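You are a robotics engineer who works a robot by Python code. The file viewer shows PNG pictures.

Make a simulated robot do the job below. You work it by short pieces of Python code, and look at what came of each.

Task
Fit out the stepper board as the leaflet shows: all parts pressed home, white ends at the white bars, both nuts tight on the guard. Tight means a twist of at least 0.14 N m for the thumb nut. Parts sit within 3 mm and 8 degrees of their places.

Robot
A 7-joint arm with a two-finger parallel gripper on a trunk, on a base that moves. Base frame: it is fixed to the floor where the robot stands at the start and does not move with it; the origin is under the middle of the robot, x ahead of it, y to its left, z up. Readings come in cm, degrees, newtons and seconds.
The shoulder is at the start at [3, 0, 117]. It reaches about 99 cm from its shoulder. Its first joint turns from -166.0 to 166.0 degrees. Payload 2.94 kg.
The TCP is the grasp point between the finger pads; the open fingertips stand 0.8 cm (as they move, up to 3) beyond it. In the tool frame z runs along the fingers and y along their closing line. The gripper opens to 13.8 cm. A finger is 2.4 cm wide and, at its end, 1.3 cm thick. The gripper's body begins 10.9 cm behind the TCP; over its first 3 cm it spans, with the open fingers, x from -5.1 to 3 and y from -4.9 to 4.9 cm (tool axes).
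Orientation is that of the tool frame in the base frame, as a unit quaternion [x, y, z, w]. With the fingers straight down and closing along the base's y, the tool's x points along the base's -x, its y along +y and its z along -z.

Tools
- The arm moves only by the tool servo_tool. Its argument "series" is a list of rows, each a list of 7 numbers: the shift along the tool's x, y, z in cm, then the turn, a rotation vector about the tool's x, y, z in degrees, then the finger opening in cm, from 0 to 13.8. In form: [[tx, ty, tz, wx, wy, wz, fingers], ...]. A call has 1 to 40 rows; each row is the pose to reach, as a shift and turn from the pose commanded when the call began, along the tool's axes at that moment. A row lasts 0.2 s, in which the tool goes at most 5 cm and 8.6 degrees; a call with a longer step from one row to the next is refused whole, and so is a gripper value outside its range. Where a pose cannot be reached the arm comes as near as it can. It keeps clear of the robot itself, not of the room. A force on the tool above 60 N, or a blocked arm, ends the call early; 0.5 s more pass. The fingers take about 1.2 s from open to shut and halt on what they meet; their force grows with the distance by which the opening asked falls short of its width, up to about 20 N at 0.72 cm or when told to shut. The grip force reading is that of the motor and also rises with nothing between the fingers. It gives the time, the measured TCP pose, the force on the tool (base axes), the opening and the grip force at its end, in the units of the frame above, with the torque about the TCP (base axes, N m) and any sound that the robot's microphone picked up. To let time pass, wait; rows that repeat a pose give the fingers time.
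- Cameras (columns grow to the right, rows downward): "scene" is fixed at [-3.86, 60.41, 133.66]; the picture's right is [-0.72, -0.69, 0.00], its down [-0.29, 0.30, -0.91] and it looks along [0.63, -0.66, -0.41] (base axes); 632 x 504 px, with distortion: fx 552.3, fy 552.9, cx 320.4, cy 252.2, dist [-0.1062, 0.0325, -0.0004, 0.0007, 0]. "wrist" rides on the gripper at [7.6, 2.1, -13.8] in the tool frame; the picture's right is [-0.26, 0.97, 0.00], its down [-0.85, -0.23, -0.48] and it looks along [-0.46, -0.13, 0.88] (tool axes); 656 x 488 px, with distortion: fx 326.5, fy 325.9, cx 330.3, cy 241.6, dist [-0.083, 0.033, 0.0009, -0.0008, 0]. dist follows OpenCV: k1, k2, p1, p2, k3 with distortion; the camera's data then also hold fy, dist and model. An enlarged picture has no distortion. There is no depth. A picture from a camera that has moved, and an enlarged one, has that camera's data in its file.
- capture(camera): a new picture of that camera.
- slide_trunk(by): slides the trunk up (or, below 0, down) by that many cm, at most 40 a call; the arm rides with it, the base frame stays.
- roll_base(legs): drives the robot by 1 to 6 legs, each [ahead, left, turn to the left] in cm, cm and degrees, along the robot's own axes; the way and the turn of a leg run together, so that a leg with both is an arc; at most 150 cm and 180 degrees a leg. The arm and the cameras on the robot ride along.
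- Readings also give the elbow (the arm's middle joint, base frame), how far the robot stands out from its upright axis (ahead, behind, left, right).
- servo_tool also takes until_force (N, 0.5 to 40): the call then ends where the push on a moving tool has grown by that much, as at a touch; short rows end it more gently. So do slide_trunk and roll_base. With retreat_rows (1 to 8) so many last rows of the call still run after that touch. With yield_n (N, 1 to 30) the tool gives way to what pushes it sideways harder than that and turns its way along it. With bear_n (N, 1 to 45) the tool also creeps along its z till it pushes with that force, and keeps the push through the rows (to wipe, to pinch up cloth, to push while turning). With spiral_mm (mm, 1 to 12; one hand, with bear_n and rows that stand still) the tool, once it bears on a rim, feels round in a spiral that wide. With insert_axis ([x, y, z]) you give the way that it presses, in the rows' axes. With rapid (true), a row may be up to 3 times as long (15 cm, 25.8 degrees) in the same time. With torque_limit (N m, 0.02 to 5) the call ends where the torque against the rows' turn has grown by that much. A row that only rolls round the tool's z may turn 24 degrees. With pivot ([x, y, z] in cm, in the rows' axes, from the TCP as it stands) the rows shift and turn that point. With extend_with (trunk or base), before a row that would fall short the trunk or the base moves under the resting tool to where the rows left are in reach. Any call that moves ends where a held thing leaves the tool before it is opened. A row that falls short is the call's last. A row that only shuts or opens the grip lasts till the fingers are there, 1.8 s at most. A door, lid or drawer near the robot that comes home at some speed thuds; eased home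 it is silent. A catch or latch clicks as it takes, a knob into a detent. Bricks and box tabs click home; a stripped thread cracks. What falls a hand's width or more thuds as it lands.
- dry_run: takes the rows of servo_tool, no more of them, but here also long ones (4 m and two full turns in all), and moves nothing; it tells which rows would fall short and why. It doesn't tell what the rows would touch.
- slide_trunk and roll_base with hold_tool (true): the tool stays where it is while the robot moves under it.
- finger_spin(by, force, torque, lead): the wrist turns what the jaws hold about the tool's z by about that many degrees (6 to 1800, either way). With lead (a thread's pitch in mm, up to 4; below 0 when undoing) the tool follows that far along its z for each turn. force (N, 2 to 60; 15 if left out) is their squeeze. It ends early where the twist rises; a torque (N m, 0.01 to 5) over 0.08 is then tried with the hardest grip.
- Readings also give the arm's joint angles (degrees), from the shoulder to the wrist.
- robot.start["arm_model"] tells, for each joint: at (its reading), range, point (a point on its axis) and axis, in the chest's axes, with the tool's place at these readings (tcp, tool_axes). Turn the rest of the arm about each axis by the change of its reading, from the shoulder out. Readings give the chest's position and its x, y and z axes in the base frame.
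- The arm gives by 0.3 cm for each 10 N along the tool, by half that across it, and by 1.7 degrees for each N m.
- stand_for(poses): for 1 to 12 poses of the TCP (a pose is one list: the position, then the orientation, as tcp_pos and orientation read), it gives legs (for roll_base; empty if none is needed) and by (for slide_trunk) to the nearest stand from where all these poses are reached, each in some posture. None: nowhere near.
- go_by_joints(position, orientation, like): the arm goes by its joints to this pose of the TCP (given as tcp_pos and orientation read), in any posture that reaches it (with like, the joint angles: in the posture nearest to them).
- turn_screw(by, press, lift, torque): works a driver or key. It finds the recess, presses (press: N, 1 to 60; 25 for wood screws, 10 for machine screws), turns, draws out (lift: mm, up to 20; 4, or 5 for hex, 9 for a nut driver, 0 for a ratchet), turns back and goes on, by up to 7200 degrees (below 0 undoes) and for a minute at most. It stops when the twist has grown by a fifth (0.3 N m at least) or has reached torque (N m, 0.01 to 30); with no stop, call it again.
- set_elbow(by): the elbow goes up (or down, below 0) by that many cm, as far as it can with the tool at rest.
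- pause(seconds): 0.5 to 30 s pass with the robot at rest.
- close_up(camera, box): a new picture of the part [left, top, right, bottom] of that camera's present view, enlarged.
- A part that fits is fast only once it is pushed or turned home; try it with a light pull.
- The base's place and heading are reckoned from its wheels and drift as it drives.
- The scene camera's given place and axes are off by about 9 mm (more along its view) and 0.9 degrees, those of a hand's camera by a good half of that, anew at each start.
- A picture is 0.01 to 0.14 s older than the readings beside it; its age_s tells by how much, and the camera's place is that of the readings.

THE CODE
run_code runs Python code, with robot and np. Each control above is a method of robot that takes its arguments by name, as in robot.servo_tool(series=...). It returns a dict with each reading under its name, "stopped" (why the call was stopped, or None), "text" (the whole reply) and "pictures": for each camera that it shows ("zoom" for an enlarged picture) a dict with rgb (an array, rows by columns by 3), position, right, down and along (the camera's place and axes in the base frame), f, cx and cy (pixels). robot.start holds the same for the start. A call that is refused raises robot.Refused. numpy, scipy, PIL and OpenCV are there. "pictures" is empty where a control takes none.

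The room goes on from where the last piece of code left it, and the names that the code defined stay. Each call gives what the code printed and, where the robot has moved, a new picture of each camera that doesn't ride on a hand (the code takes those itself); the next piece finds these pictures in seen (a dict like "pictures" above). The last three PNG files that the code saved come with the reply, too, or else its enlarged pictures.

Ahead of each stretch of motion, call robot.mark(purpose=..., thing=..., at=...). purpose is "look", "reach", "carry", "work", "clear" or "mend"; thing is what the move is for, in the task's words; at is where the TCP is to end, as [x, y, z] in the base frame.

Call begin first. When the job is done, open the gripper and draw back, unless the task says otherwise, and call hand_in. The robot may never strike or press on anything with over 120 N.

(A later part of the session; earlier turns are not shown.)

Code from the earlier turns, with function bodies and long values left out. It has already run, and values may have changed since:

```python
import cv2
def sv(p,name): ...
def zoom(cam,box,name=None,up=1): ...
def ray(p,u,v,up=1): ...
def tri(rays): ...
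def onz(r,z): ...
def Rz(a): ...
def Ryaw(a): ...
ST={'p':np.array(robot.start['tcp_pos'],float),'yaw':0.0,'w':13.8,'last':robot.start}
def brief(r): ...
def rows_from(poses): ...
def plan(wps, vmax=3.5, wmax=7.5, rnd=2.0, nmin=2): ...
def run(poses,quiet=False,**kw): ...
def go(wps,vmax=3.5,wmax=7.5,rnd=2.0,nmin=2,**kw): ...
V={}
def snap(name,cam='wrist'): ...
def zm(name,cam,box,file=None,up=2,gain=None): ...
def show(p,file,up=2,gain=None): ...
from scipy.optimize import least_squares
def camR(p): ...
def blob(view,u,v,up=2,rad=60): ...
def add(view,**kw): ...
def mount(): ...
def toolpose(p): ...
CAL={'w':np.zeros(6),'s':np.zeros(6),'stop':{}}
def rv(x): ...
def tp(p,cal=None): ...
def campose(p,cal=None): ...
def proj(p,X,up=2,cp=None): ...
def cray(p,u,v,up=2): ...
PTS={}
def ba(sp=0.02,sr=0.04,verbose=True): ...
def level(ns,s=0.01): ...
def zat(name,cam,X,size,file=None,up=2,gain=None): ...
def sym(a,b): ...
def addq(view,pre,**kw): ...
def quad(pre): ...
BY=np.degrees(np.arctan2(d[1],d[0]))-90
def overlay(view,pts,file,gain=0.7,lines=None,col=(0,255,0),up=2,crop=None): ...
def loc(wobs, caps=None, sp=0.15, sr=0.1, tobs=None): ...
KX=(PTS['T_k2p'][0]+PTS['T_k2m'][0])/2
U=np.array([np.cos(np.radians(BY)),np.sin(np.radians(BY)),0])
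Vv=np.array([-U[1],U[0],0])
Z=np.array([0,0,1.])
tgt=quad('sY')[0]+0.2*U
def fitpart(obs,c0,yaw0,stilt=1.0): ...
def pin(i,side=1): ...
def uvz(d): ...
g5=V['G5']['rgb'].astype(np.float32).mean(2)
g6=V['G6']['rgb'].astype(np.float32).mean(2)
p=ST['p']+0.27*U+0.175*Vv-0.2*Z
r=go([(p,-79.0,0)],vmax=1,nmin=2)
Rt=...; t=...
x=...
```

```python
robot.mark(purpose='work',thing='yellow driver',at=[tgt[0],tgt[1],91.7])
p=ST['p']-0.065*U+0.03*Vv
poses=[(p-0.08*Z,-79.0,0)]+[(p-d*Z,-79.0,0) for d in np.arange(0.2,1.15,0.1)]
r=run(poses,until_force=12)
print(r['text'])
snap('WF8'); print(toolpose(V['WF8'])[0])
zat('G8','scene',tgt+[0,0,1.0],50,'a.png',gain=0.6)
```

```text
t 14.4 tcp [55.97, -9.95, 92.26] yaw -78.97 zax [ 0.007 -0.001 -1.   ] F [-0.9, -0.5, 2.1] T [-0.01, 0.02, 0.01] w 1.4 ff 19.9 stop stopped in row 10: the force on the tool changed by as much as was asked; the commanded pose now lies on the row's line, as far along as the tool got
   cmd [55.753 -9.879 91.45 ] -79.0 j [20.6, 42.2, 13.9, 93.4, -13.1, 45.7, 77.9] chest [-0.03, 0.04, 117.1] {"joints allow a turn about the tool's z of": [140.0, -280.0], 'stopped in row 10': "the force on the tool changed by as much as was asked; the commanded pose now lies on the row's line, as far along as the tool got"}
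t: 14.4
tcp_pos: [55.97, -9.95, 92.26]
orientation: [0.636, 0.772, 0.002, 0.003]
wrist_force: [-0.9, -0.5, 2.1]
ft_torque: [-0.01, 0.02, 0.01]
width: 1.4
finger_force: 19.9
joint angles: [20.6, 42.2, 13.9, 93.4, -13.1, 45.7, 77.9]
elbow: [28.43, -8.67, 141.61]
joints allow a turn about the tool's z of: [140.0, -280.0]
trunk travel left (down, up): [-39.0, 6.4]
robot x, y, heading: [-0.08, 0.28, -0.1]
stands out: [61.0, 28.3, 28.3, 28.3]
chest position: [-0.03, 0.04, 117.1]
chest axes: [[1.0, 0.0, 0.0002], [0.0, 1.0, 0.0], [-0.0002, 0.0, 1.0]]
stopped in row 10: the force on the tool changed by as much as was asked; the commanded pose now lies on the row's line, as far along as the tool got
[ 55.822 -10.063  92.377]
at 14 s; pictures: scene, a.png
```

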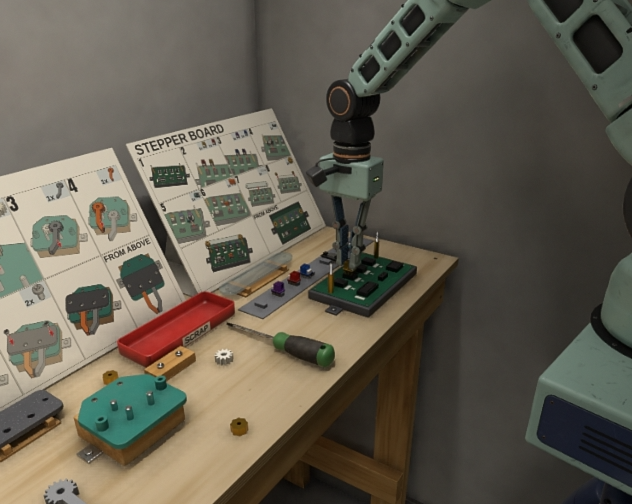

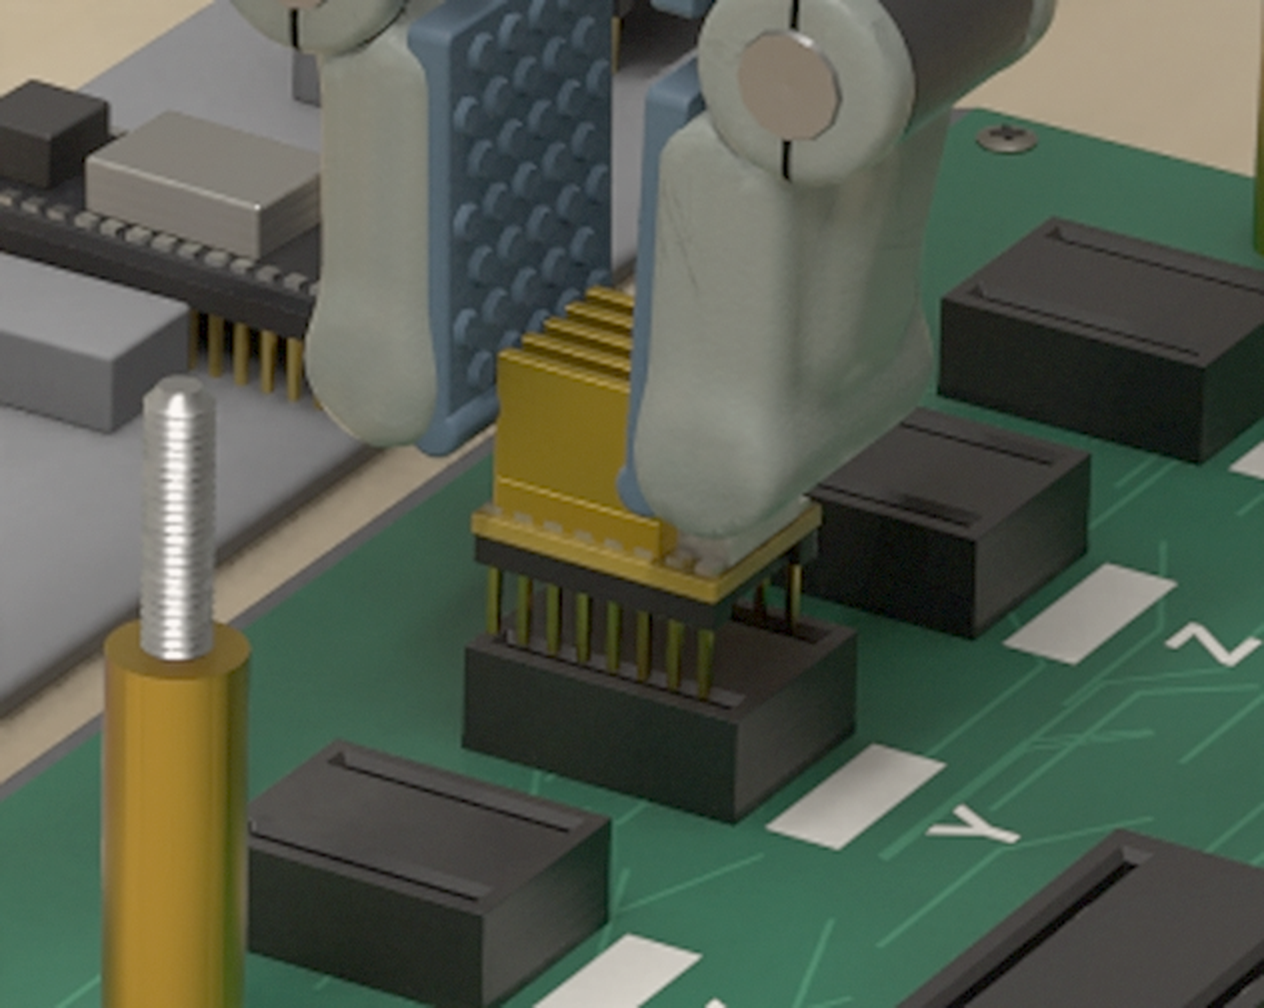

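```python
zat('W8a','wrist',tgt+[0,1,0],130,'b.png',gain=0.6)
for uv,P in [((492,633),pin(7)),((704,697),pin(0)),((794,630),pin(0,-1))]:
    print(uvz(onz(cray('G8',*uv),87.611)-quad('sY')[0])-P)
```

```text
[ 0.179 -0.012 -0.   ]
[ 0.134  0.05  -0.   ]
[ 0.126  0.01  -0.   ]
at 14 s; pictures: b.png
```

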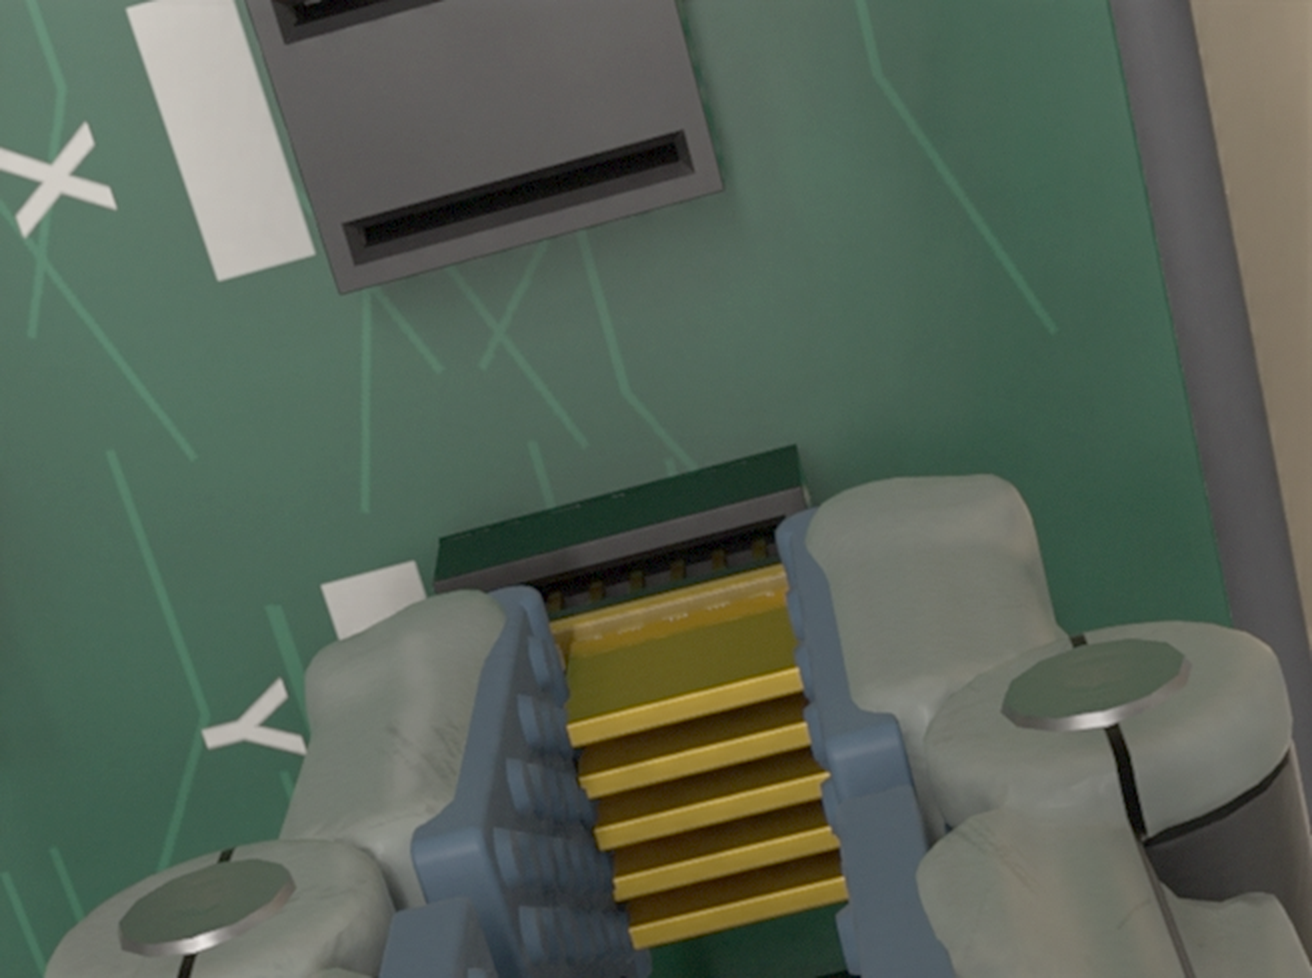

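```python
ST['p'][2]=92.35
p=ST['p'].copy()
poses=[(p-a*U+0.02*Vv-d*Z,-79.0,0) for a,d in [(0.08,0.0),(0.16,0.0),(0.18,0.03),(0.18,0.12),(0.18,0.22),(0.18,0.3),(0.18,0.3),(0.18,0.3)]]
r=run(poses)
snap('WF9'); print(toolpose(V['WF9'])[0])
zat('G9','scene',tgt+[0,0,1.0],50,'a.png',gain=0.6)
```

```text
t 16.0 tcp [55.77, -10.0, 91.98] yaw -78.97 zax [ 0.006 -0.002 -1.   ] F [-0.1, -0.5, 0.3] T [-0.01, -0.01, 0.02] w 1.4 ff 19.2 stop None
   cmd [55.573 -9.893 92.05 ] -79.0 j [20.5, 42.3, 13.7, 93.9, -13.1, 45.0, 78.0] chest [-0.01, 0.04, 117.1] {'mean force': [0.1, -0.21, 0.0], "joints allow a turn about the tool's z of": [140.0, -280.0]}
[55.502 -9.947 91.97 ]
at 16 s; pictures: scene, a.png
```

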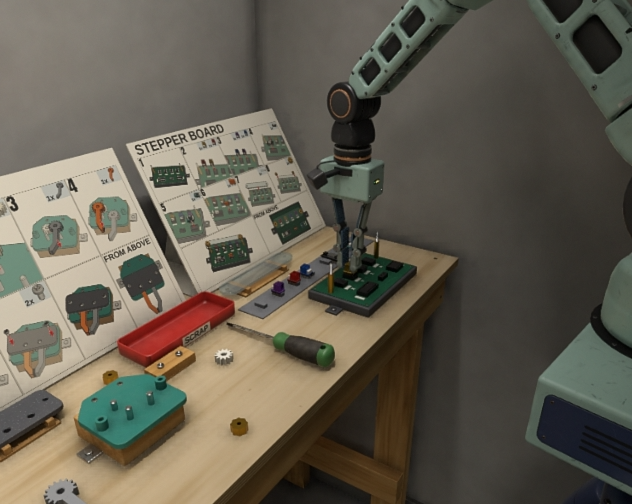

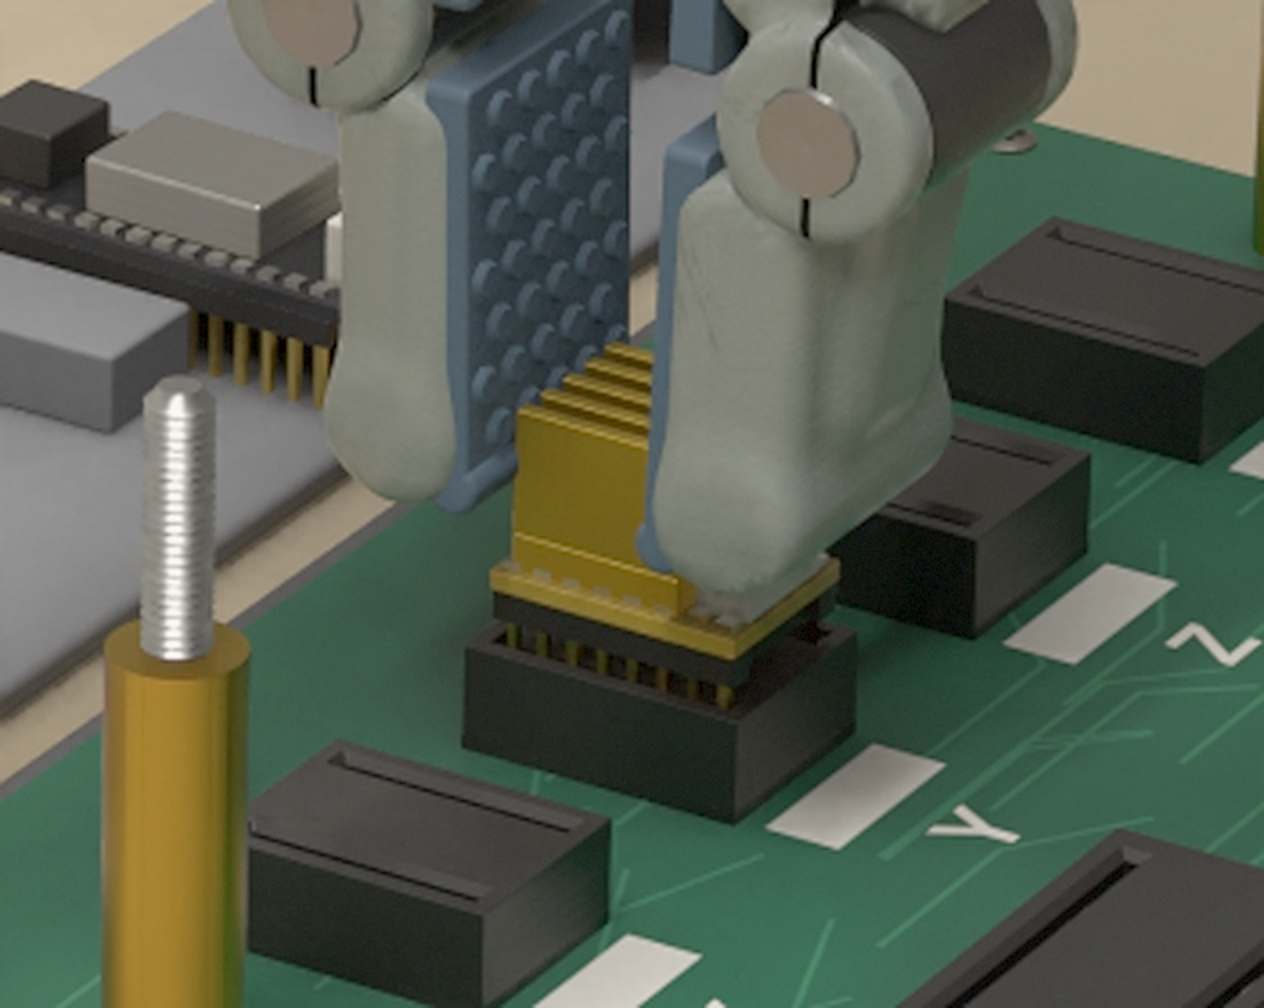

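```python
p=ST['p'].copy()
poses=[(p-d*Z,-79.0,0) for d in np.arange(0.15,1.4,0.15)]
r=run(poses,until_force=20); print(r['text'].split('\n')[-2:])
snap('WF10'); print(toolpose(V['WF10'])[0])
zat('G10','scene',tgt+[0,0,1.0],50,'a.png',gain=0.6)
```

```text
t 18.3 tcp [55.75, -9.88, 91.85] yaw -79.13 zax [ 0.001  0.002 -1.   ] F [-1.0, -0.8, 2.7] T [-0.03, -0.06, -0.03] w 1.4 ff 19.7 stop stopped in row 9: the force on the tool changed by as much as was asked; the commanded pose now lies on the row's line, as far along as the tool got
   cmd [55.573 -9.893 90.7  ] -79.0 j [20.4, 42.7, 13.6, 93.4, -12.9, 45.3, 77.7] chest [-0.04, 0.03, 117.09] {"joints allow a turn about the tool's z of": [140.0, -280.0], 'heard': 'snap', 'stopped in row 9': "the force on the tool changed by as much as was asked; the commanded pose now lies on the row's line, as far along as the tool got"}
['heard: snap', "stopped in row 9: the force on the tool changed by as much as was asked; the commanded pose now lies on the row's line, as far along as the tool got"]
[55.603 -9.941 91.682]
at 18 s; pictures: scene, a.png
```

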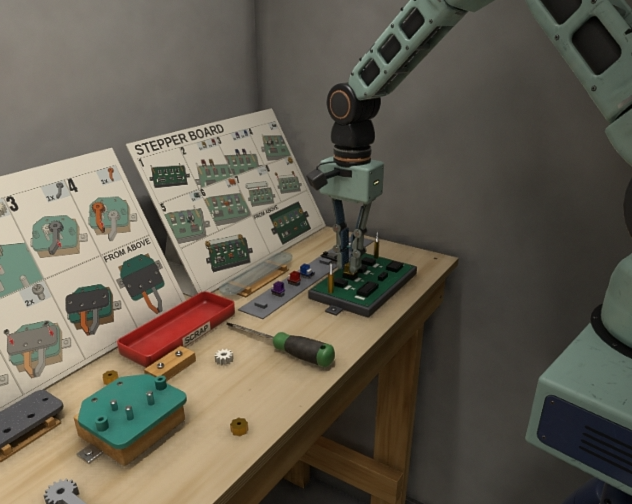

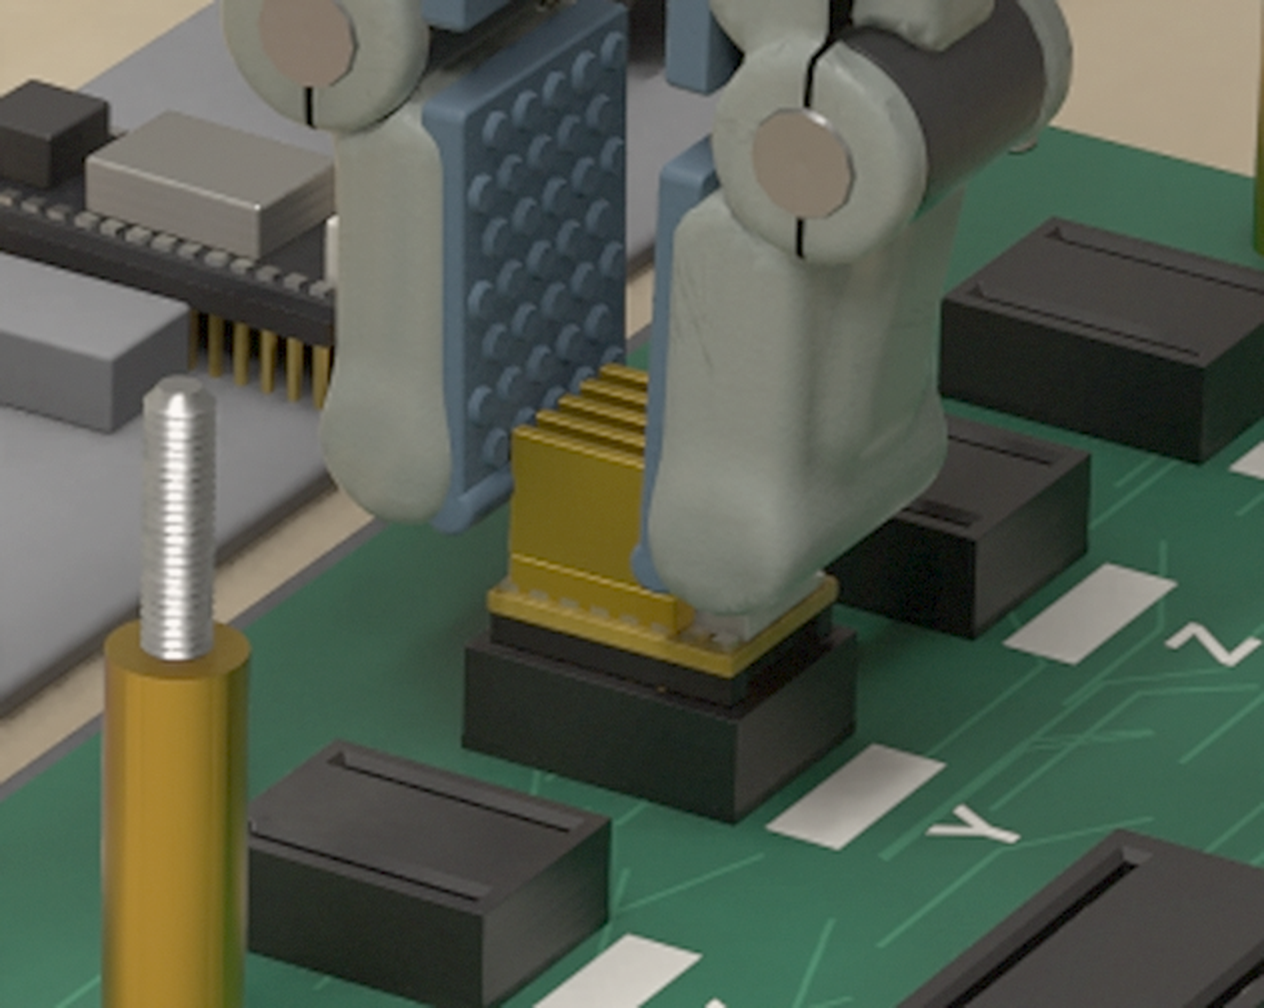

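```python
ST['p'][2]=91.78
p=ST['p'].copy()
r=run([(p+0.2*Z,-79.0,0)]*4)
if r['mean force'][2]<-1.0:
    robot.mark(purpose='clear',thing='yellow driver',at=[p[0],p[1],94])
    r=run([(p+0.25*Z,-79.0,2.3)],quiet=True)
    c=quad('red')[0]
    robot.mark(purpose='reach',thing='red driver',at=[c[0],c[1],89.8])
    q=c+[0.03,0.12,0]
    r=go([((p[0],p[1],94.3),-79.0,2.3),((q[0],q[1],94.3),-79.3,2.3),((q[0],q[1],90.9),-79.3,2.3)],vmax=2.5,rnd=1.8)
    snap('WF11'); print(toolpose(V['WF11'])[0])
    zat('G11','scene',c+[0,0,1.2],70,'a.png',gain=0.7)
    zat('W11a','wrist',c+[0,0,0.5],160,'b.png',gain=0.7)
```

```text
t 19.2 tcp [55.74, -9.88, 91.85] yaw -78.97 zax [ 0.004  0.002 -1.   ] F [1.7, -2.3, -3.2] T [-0.03, -0.14, 0.01] w 1.4 ff 20.0 stop None
   cmd [55.573 -9.893 91.98 ] -79.0 j [20.5, 42.5, 13.6, 93.7, -12.8, 45.0, 77.7] chest [0.02, 0.02, 117.1] {'mean force': [1.57, -2.16, -2.08], "joints allow a turn about the tool's z of": [140.0, -280.0]}
t 21.8 tcp [63.35, -3.09, 90.53] yaw -78.97 zax [-0.003 -0.    -1.   ] F [0.0, 0.3, 0.4] T [0.0, 0.01, 0.0] w 2.31 ff 0.0 stop None
   cmd [63.149 -3.267 90.9  ] -79.3 j [10.3, 52.8, 12.3, 75.2, -12.2, 53.3, 83.6] chest [-0.01, 0.04, 117.11] {"joints allow a turn about the tool's z of": [120.0, -280.0]}
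[63.309 -3.23  90.503]
at 22 s; pictures: scene, a.png, b.png
```

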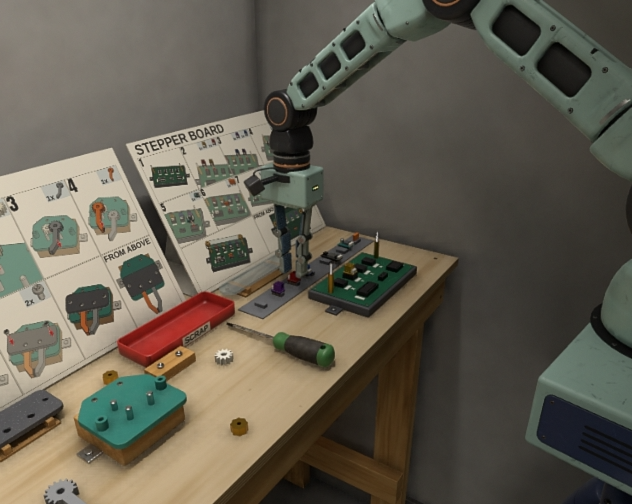

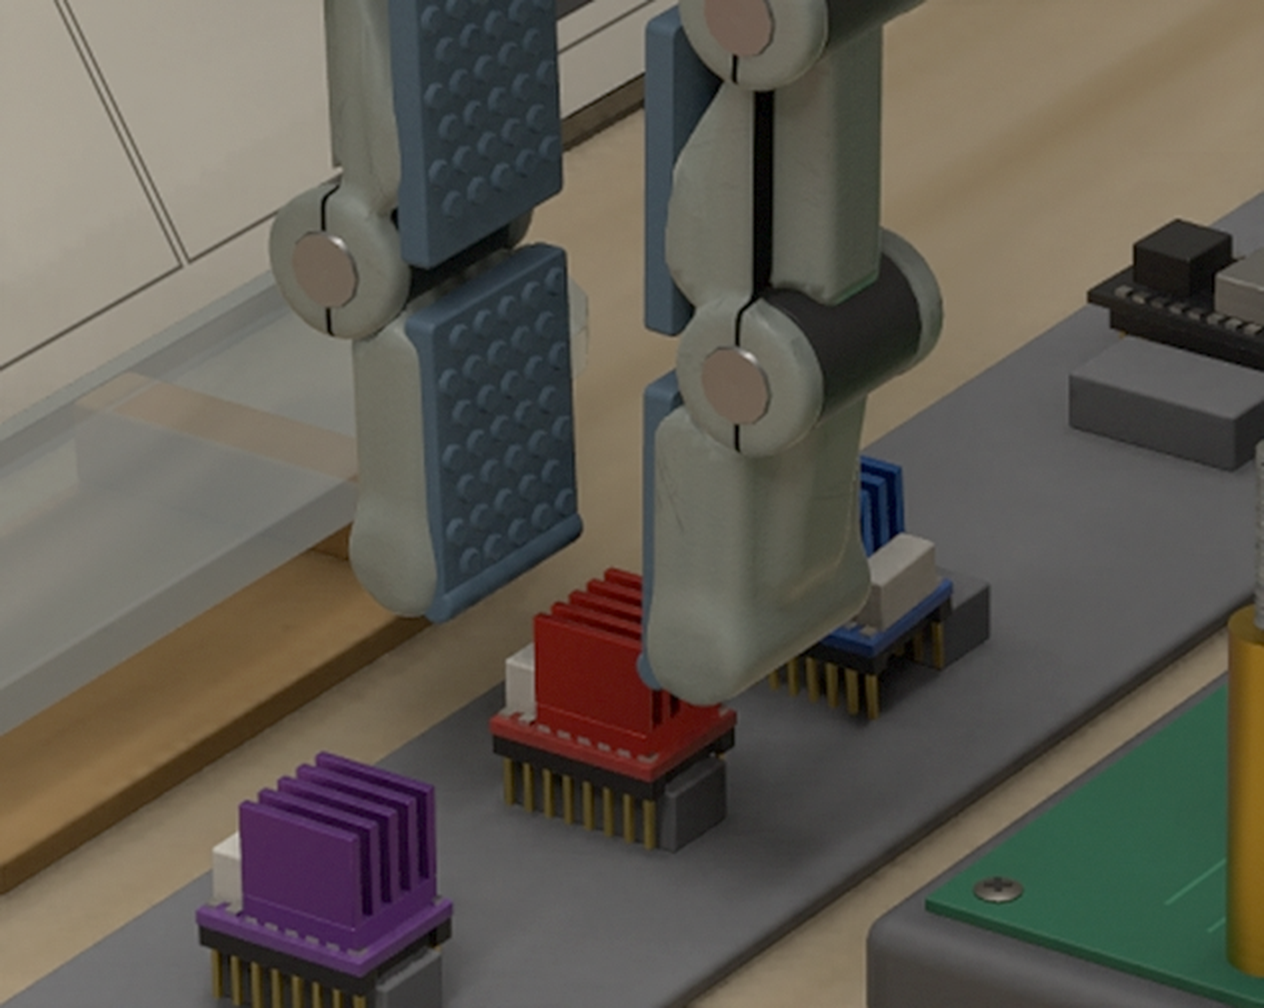

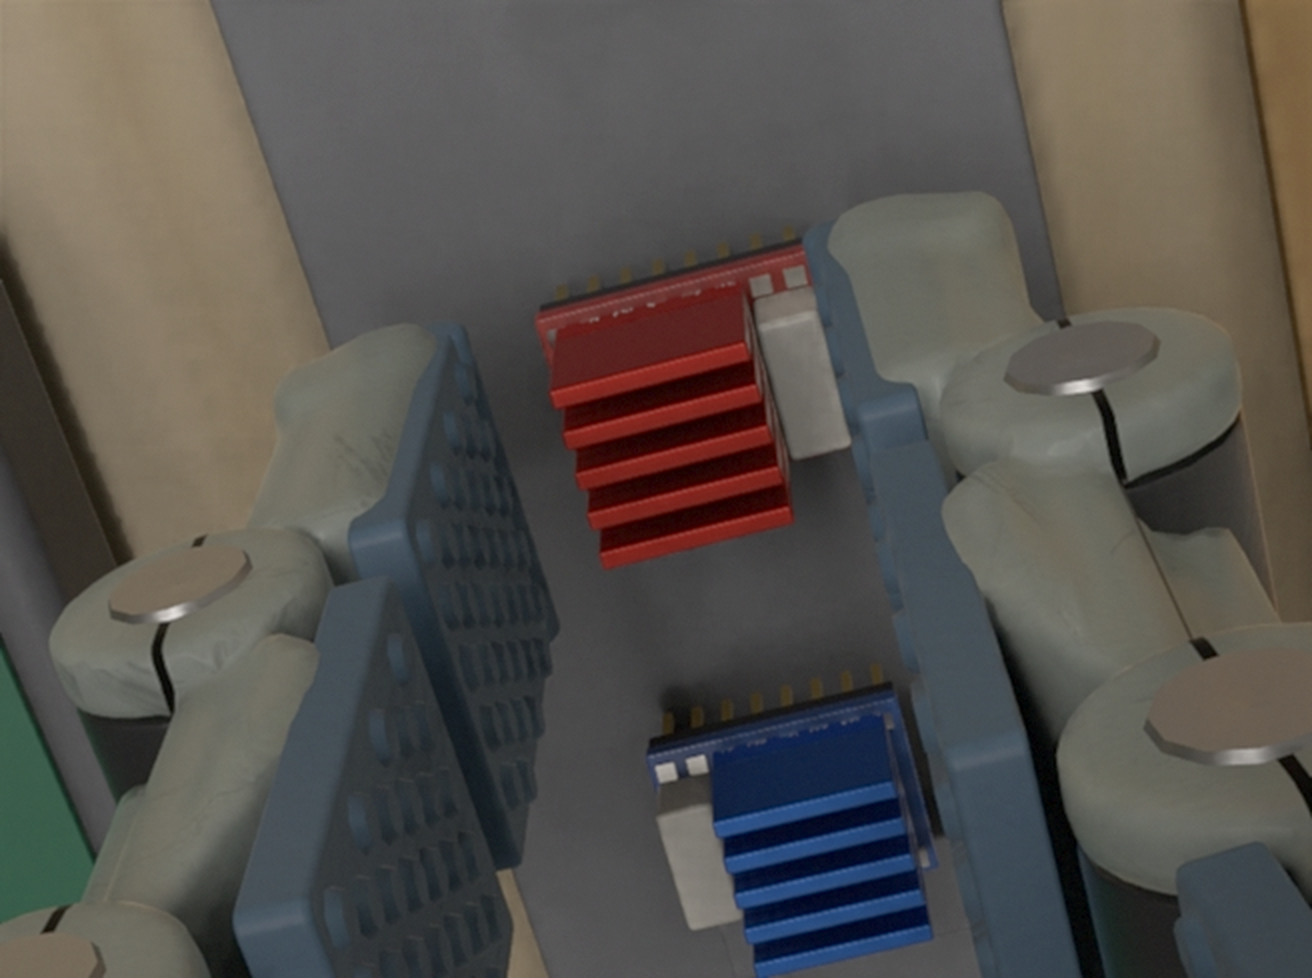

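```python
t,Rt=loc([('W11a','red_fl',552,391),('W11a','red_bl',744,341),('W11a','red_br',794,520),('W11a','red_fr',604,569),('W11a','blu_fl',714,823),('W11a','blu_bl',894,782),('W11a','blu_br',931,938)],[('W11a',1,1082,353),('W11a',-1,180,581),('G11',1,323,270),('G11',-1,733,387)])
print(uvz(quad('red')[0]-t))
```

```text
corr [-0.14   0.016  0.069 -0.119 -0.038 -0.024] cap y,z [ 2.53  -0.658] res [-2. -1.  2.  0. -1.  1.  1. -0. -1.  1. -1.  1.  3.  1. -1. -1. -1. -1.
  1. -0.  1. -2.]
true tcp [63.169 -3.214 90.572] tip [63.173 -3.216 87.599] yaw -79.04 zax [ 0.002 -0.001 -1.   ] cmd-true [-0.019 -0.053  0.328]
[-0.081 -0.16  -3.086]
at 22 s; pictures: none, as the robot has not moved
```

```python
ST['p']=t.copy()
c=quad('red')[0]
p=c+2.40*Z
r=run(plan([(p,-79.5,2.3)],vmax=0.6,nmin=3)+[(p-0.04*Z,-79.5,0.0)]*3)
snap('WF12'); print(toolpose(V['WF12'])[0])
zat('G12','scene',c+[0,0,0.5],60,'a.png',up=1,gain=0.7)
zat('W12a','wrist',c,160,'b.png',up=1,gain=0.7)
```

```text
t 23.8 tcp [63.29, -3.45, 90.0] yaw -79.61 zax [ 0.  0. -1.] F [0.6, 0.5, -0.2] T [-0.01, 0.01, -0.02] w 1.4 ff 20.2 stop None
   cmd [63.119 -3.387 89.846] -79.5 j [10.5, 53.2, 12.1, 75.5, -12.2, 52.5, 83.8] chest [-0.01, 0.04, 117.1] {'mean force': [0.02, 0.47, -0.2], "joints allow a turn about the tool's z of": [120.0, -280.0]}
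[63.127 -3.411 90.096]
at 24 s; pictures: scene, a.png, b.png
```

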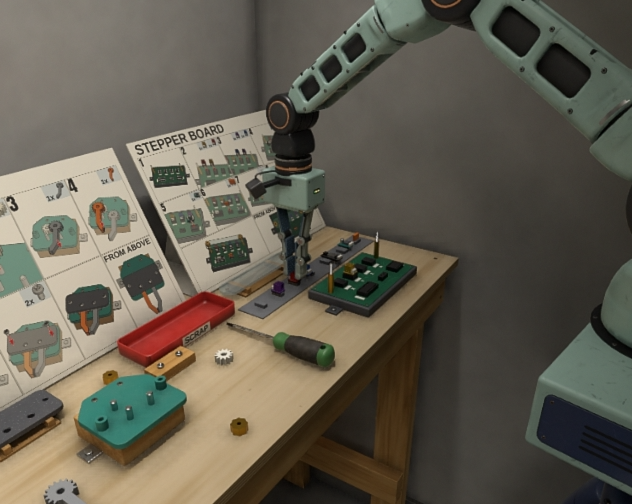

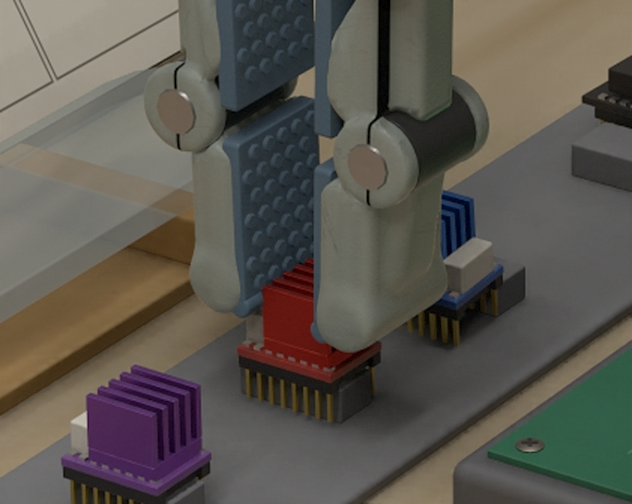

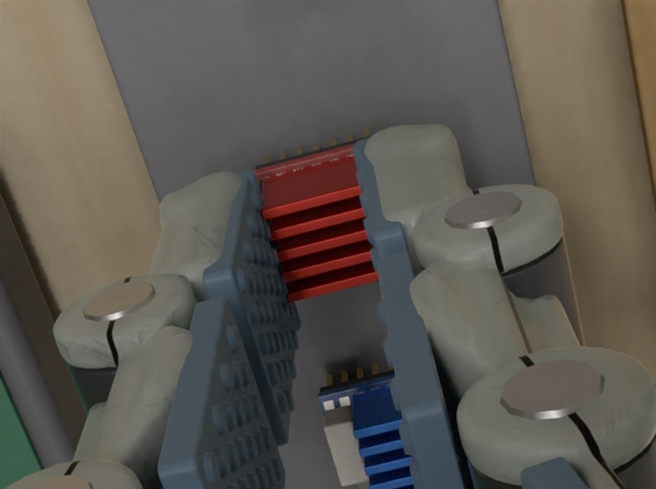

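```python
t,Rt=loc([('W12a','blu_fl',714,872),('W12a','red_fl',528,425),('W12a','red_fr',580,602)],[('W12a',1,965,416),('W12a',-1,240,598),('G12',1,352,220),('G12',-1,734,333)])
tgt=quad('sX')[0]+0.2*U
robot.mark(purpose='carry',thing='red driver',at=[tgt[0],tgt[1],91.8])
p0=ST['p'].copy()
r=go([((p0[0],p0[1],92.5),-79.5,0),((p0[0],p0[1],96.6),-60,0),((tgt[0],tgt[1],96.6),100.8,0),((tgt[0],tgt[1],92.8),100.8,0)],vmax=2.5,wmax=8.4,rnd=1.5)
snap('WF13'); print(toolpose(V['WF13'])[0])
zat('G13','scene',tgt+[0,0,2.6],64,'a.png',gain=0.6)
zat('W13a','wrist',tgt+[0,-0.5,0],190,'b.png',gain=0.6)
show(V['WF13'],'c.png',1)
```

```text
corr [-0.048 -0.076 -0.134  0.229 -0.107 -0.2  ] cap y,z [ 2.023 -0.783] res [-10.  -3.   2.  -5.   9.   3.   0.   2.  -1.   3.  -2.   3.  -4.   1.]
true tcp [63.079 -3.487 89.962] tip [63.088 -3.473 87.114] yaw -79.64 zax [ 0.003  0.005 -1.   ] cmd-true [ 0.04   0.1   -0.116]
t 29.5 tcp [55.15, -6.77, 92.88] yaw 100.71 zax [ 0.004  0.002 -1.   ] F [-0.1, 0.1, -0.5] T [0.0, 0.01, -0.03] w 1.4 ff 20.3 stop None
   cmd [54.905 -6.601 92.8  ] 100.8 j [42.3, 51.6, 51.0, 96.3, -47.3, 55.9, -74.4] chest [-0.02, 0.02, 116.96] {"joints allow a turn about the tool's z of": [320.0, -110.0]}
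[55.076 -6.569 92.918]
at 29 s; pictures: scene, a.png, b.png, c.png
```

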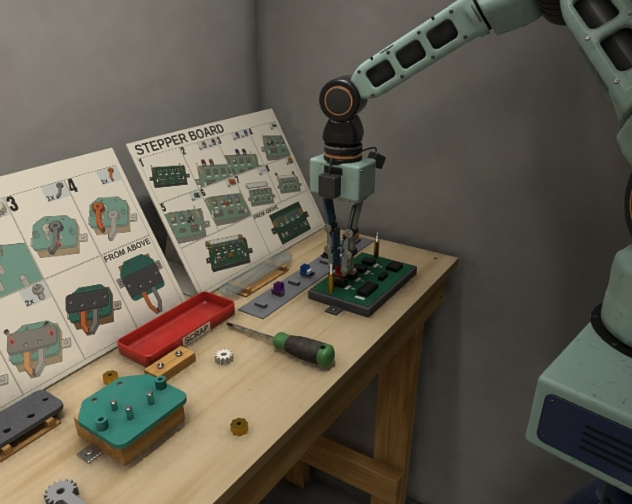

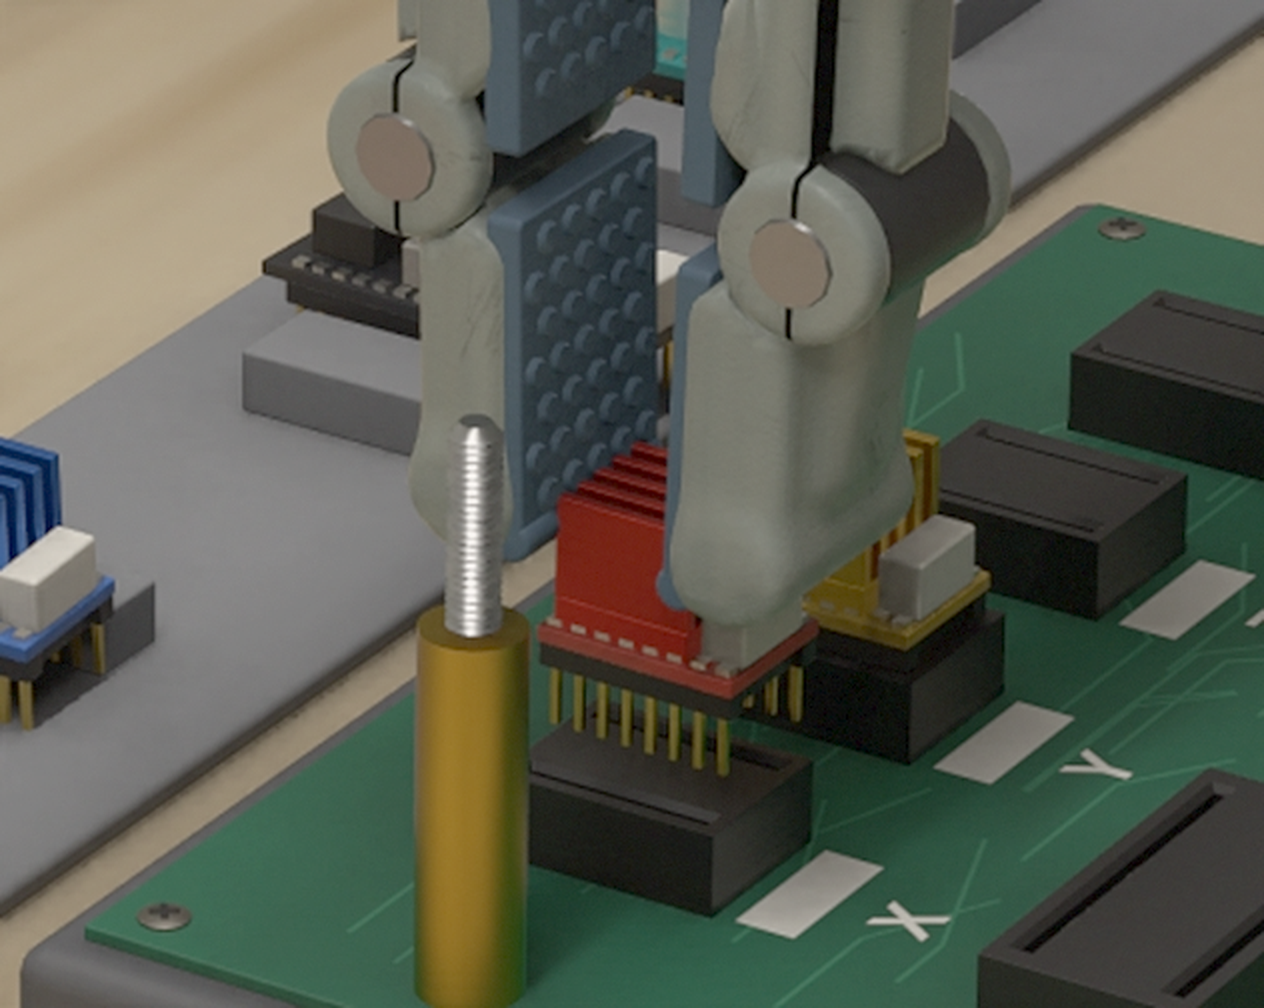

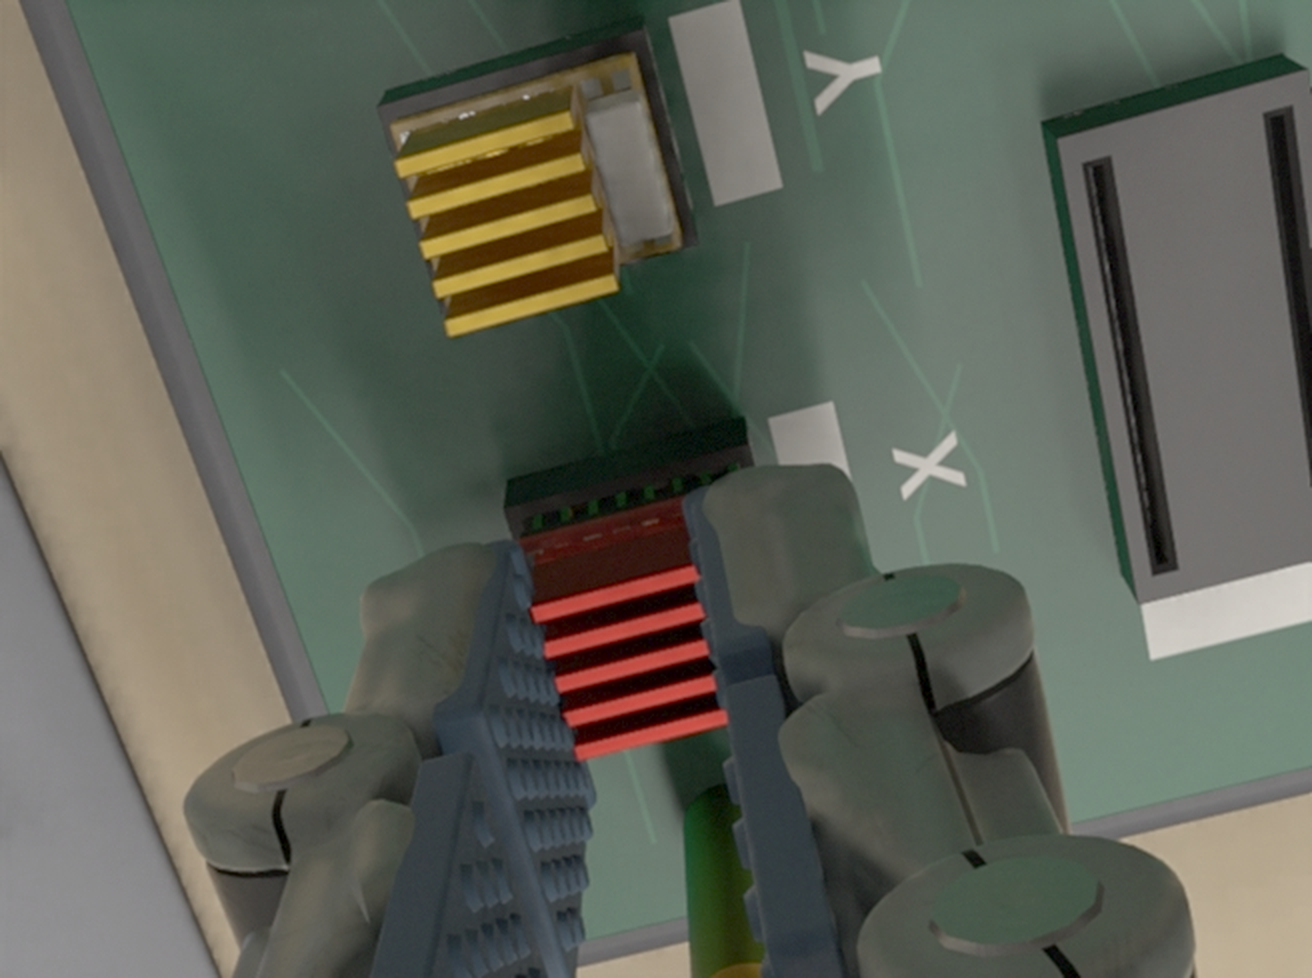

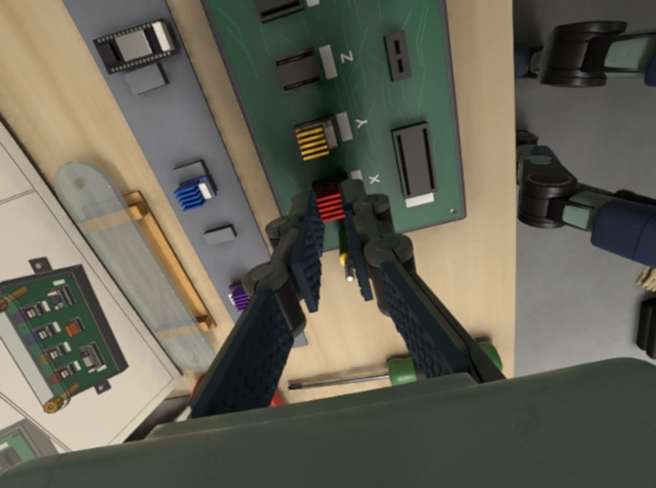

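```python
def loc(wobs,caps=None,sp=0.15,sr=0.1):
    key=tuple(V[wobs[0][0]]['tcp'])
    def f(x):
        cal=dict(CAL); cal['stop']=dict(CAL['stop']); cal['stop'][key]=x[:6]; res=[]
        for v,n,a,b in wobs:
            X=PTS[n] if isinstance(n,str) else np.array(n)
            res+=list((proj(V[v],X,2,campose(V[v],cal))-[a,b])/1.5)
        for v,s,a,b in caps or []:
            t,Rt=tp(V[v],cal); cp=campose(V[v],cal); sx=np.sign((cp[0]-t)@Rt[:,0]); X=t+Rt@[sx*KX,s*x[6],x[7]]
            res+=list((proj(V[v],X,2,cp)-[a,b])/1.5)
        res+=list(x[:6]/np.array([sp]*3+[sr]*3))+[(x[6]-2.3)/3,(x[7]+0.7)/3]
        return np.array(res)
    s=least_squares(f,np.r_[np.zeros(6),2.3,-0.7]); CAL['stop'][key]=s.x[:6]
    t,Rt=tp(V[wobs[0][0]])
    print('corr',s.x[:6],'cap y,z',s.x[6:],'res',(s.fun[:-8]*1.5).round(0))
    print('true tcp',t,'tip',t+Rt@[0,0,s.x[7]+3.63],'yaw %.2f'%np.degrees(np.arctan2(-Rt[1,0],-Rt[0,0])),'zax',Rt[:,2],'cmd-true',V[wobs[0][0]]['cmd'][0]-t)
    return t,Rt
t,Rt=loc([('W13a','sX_br',504,513),('W13a','sX_fr',748,445),('W13a','sY_br',377,108),('W13a','sY_fr',643,29),('W13a','sC_br',1055,139),('W13a','sC_fr',1306,71),('W13a','sC_bl',1140,604),('W13a','barY',725,103)],[('W13a',1,901,601),('W13a',-1,293,756),('G13',-1,393,158),('G13',1,789,264)])
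x=fitpart([('G13',pin(7),554,723),('G13',pin(4),626,745),('G13',pin(0),723,774),('G13',pin(0,-1),795,721),('G13',(1.015,.76,1.02),539,625),('G13',(-1.015,.76,1.02),729,682),('G13',(-1.015,-.76,1.02),817,623),('G13',(.89,.69,2.3),558,497),
 ('W13a',pin(7,-1),538,516),('W13a',pin(4,-1),622,493),('W13a',pin(2,-1),678,478),('W13a',(.89,-.69,2.3),532,610),('W13a',(.89,.69,2.3),578,761),('W13a',(-.49,-.69,2.3),697,564)],tgt,BY)
print(uvz(x[:3]-quad('sX')[0])); print(Rt.T@(x[:3]-t))
zm('W13b','wrist',[75,5,195,94],'a.png',gain=0.6)
zm('W13c','wrist',[40,145,230,286],'b.png',gain=0.7)
zm('W13d','wrist',[255,0,425,126],'c.png',gain=0.6)
```

```text
corr [-0.268 -0.211 -0.064  0.006 -0.069 -0.047] cap y,z [ 2.037 -0.734] res [-2. -3.  2.  0. -3. -0.  0.  3.  3. -4.  2.  0. -3.  2. -1.  3.  0. -0.
 -1. -2. -0.  0. -2. -1.]
true tcp [54.809 -6.78  92.854] tip [54.811 -6.778 89.957] yaw 100.59 zax [ 0.001  0.    -1.   ] cmd-true [ 0.096  0.178 -0.054]
part [54.68  -6.876 87.976 10.145 -0.424 -0.886] sd [0.006 0.006 0.005 0.258 0.22  0.197]
 res [[2.0, -0.0], [1.0, 0.0], [-0.0, 1.0], [0.0, -0.0], [-0.0, -0.0], [1.0, 2.0], [1.0, -4.0], [-1.0, 2.0], [-1.0, 1.0], [-1.0, 2.0], [-1.0, 3.0], [-1.0, -3.0], [-1.0, -1.0], [3.0, 0.0]]
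[-0.073 -0.227  0.367]
[0.072 0.149 4.877]
at 29 s; pictures: a.png, b.png, c.png
```

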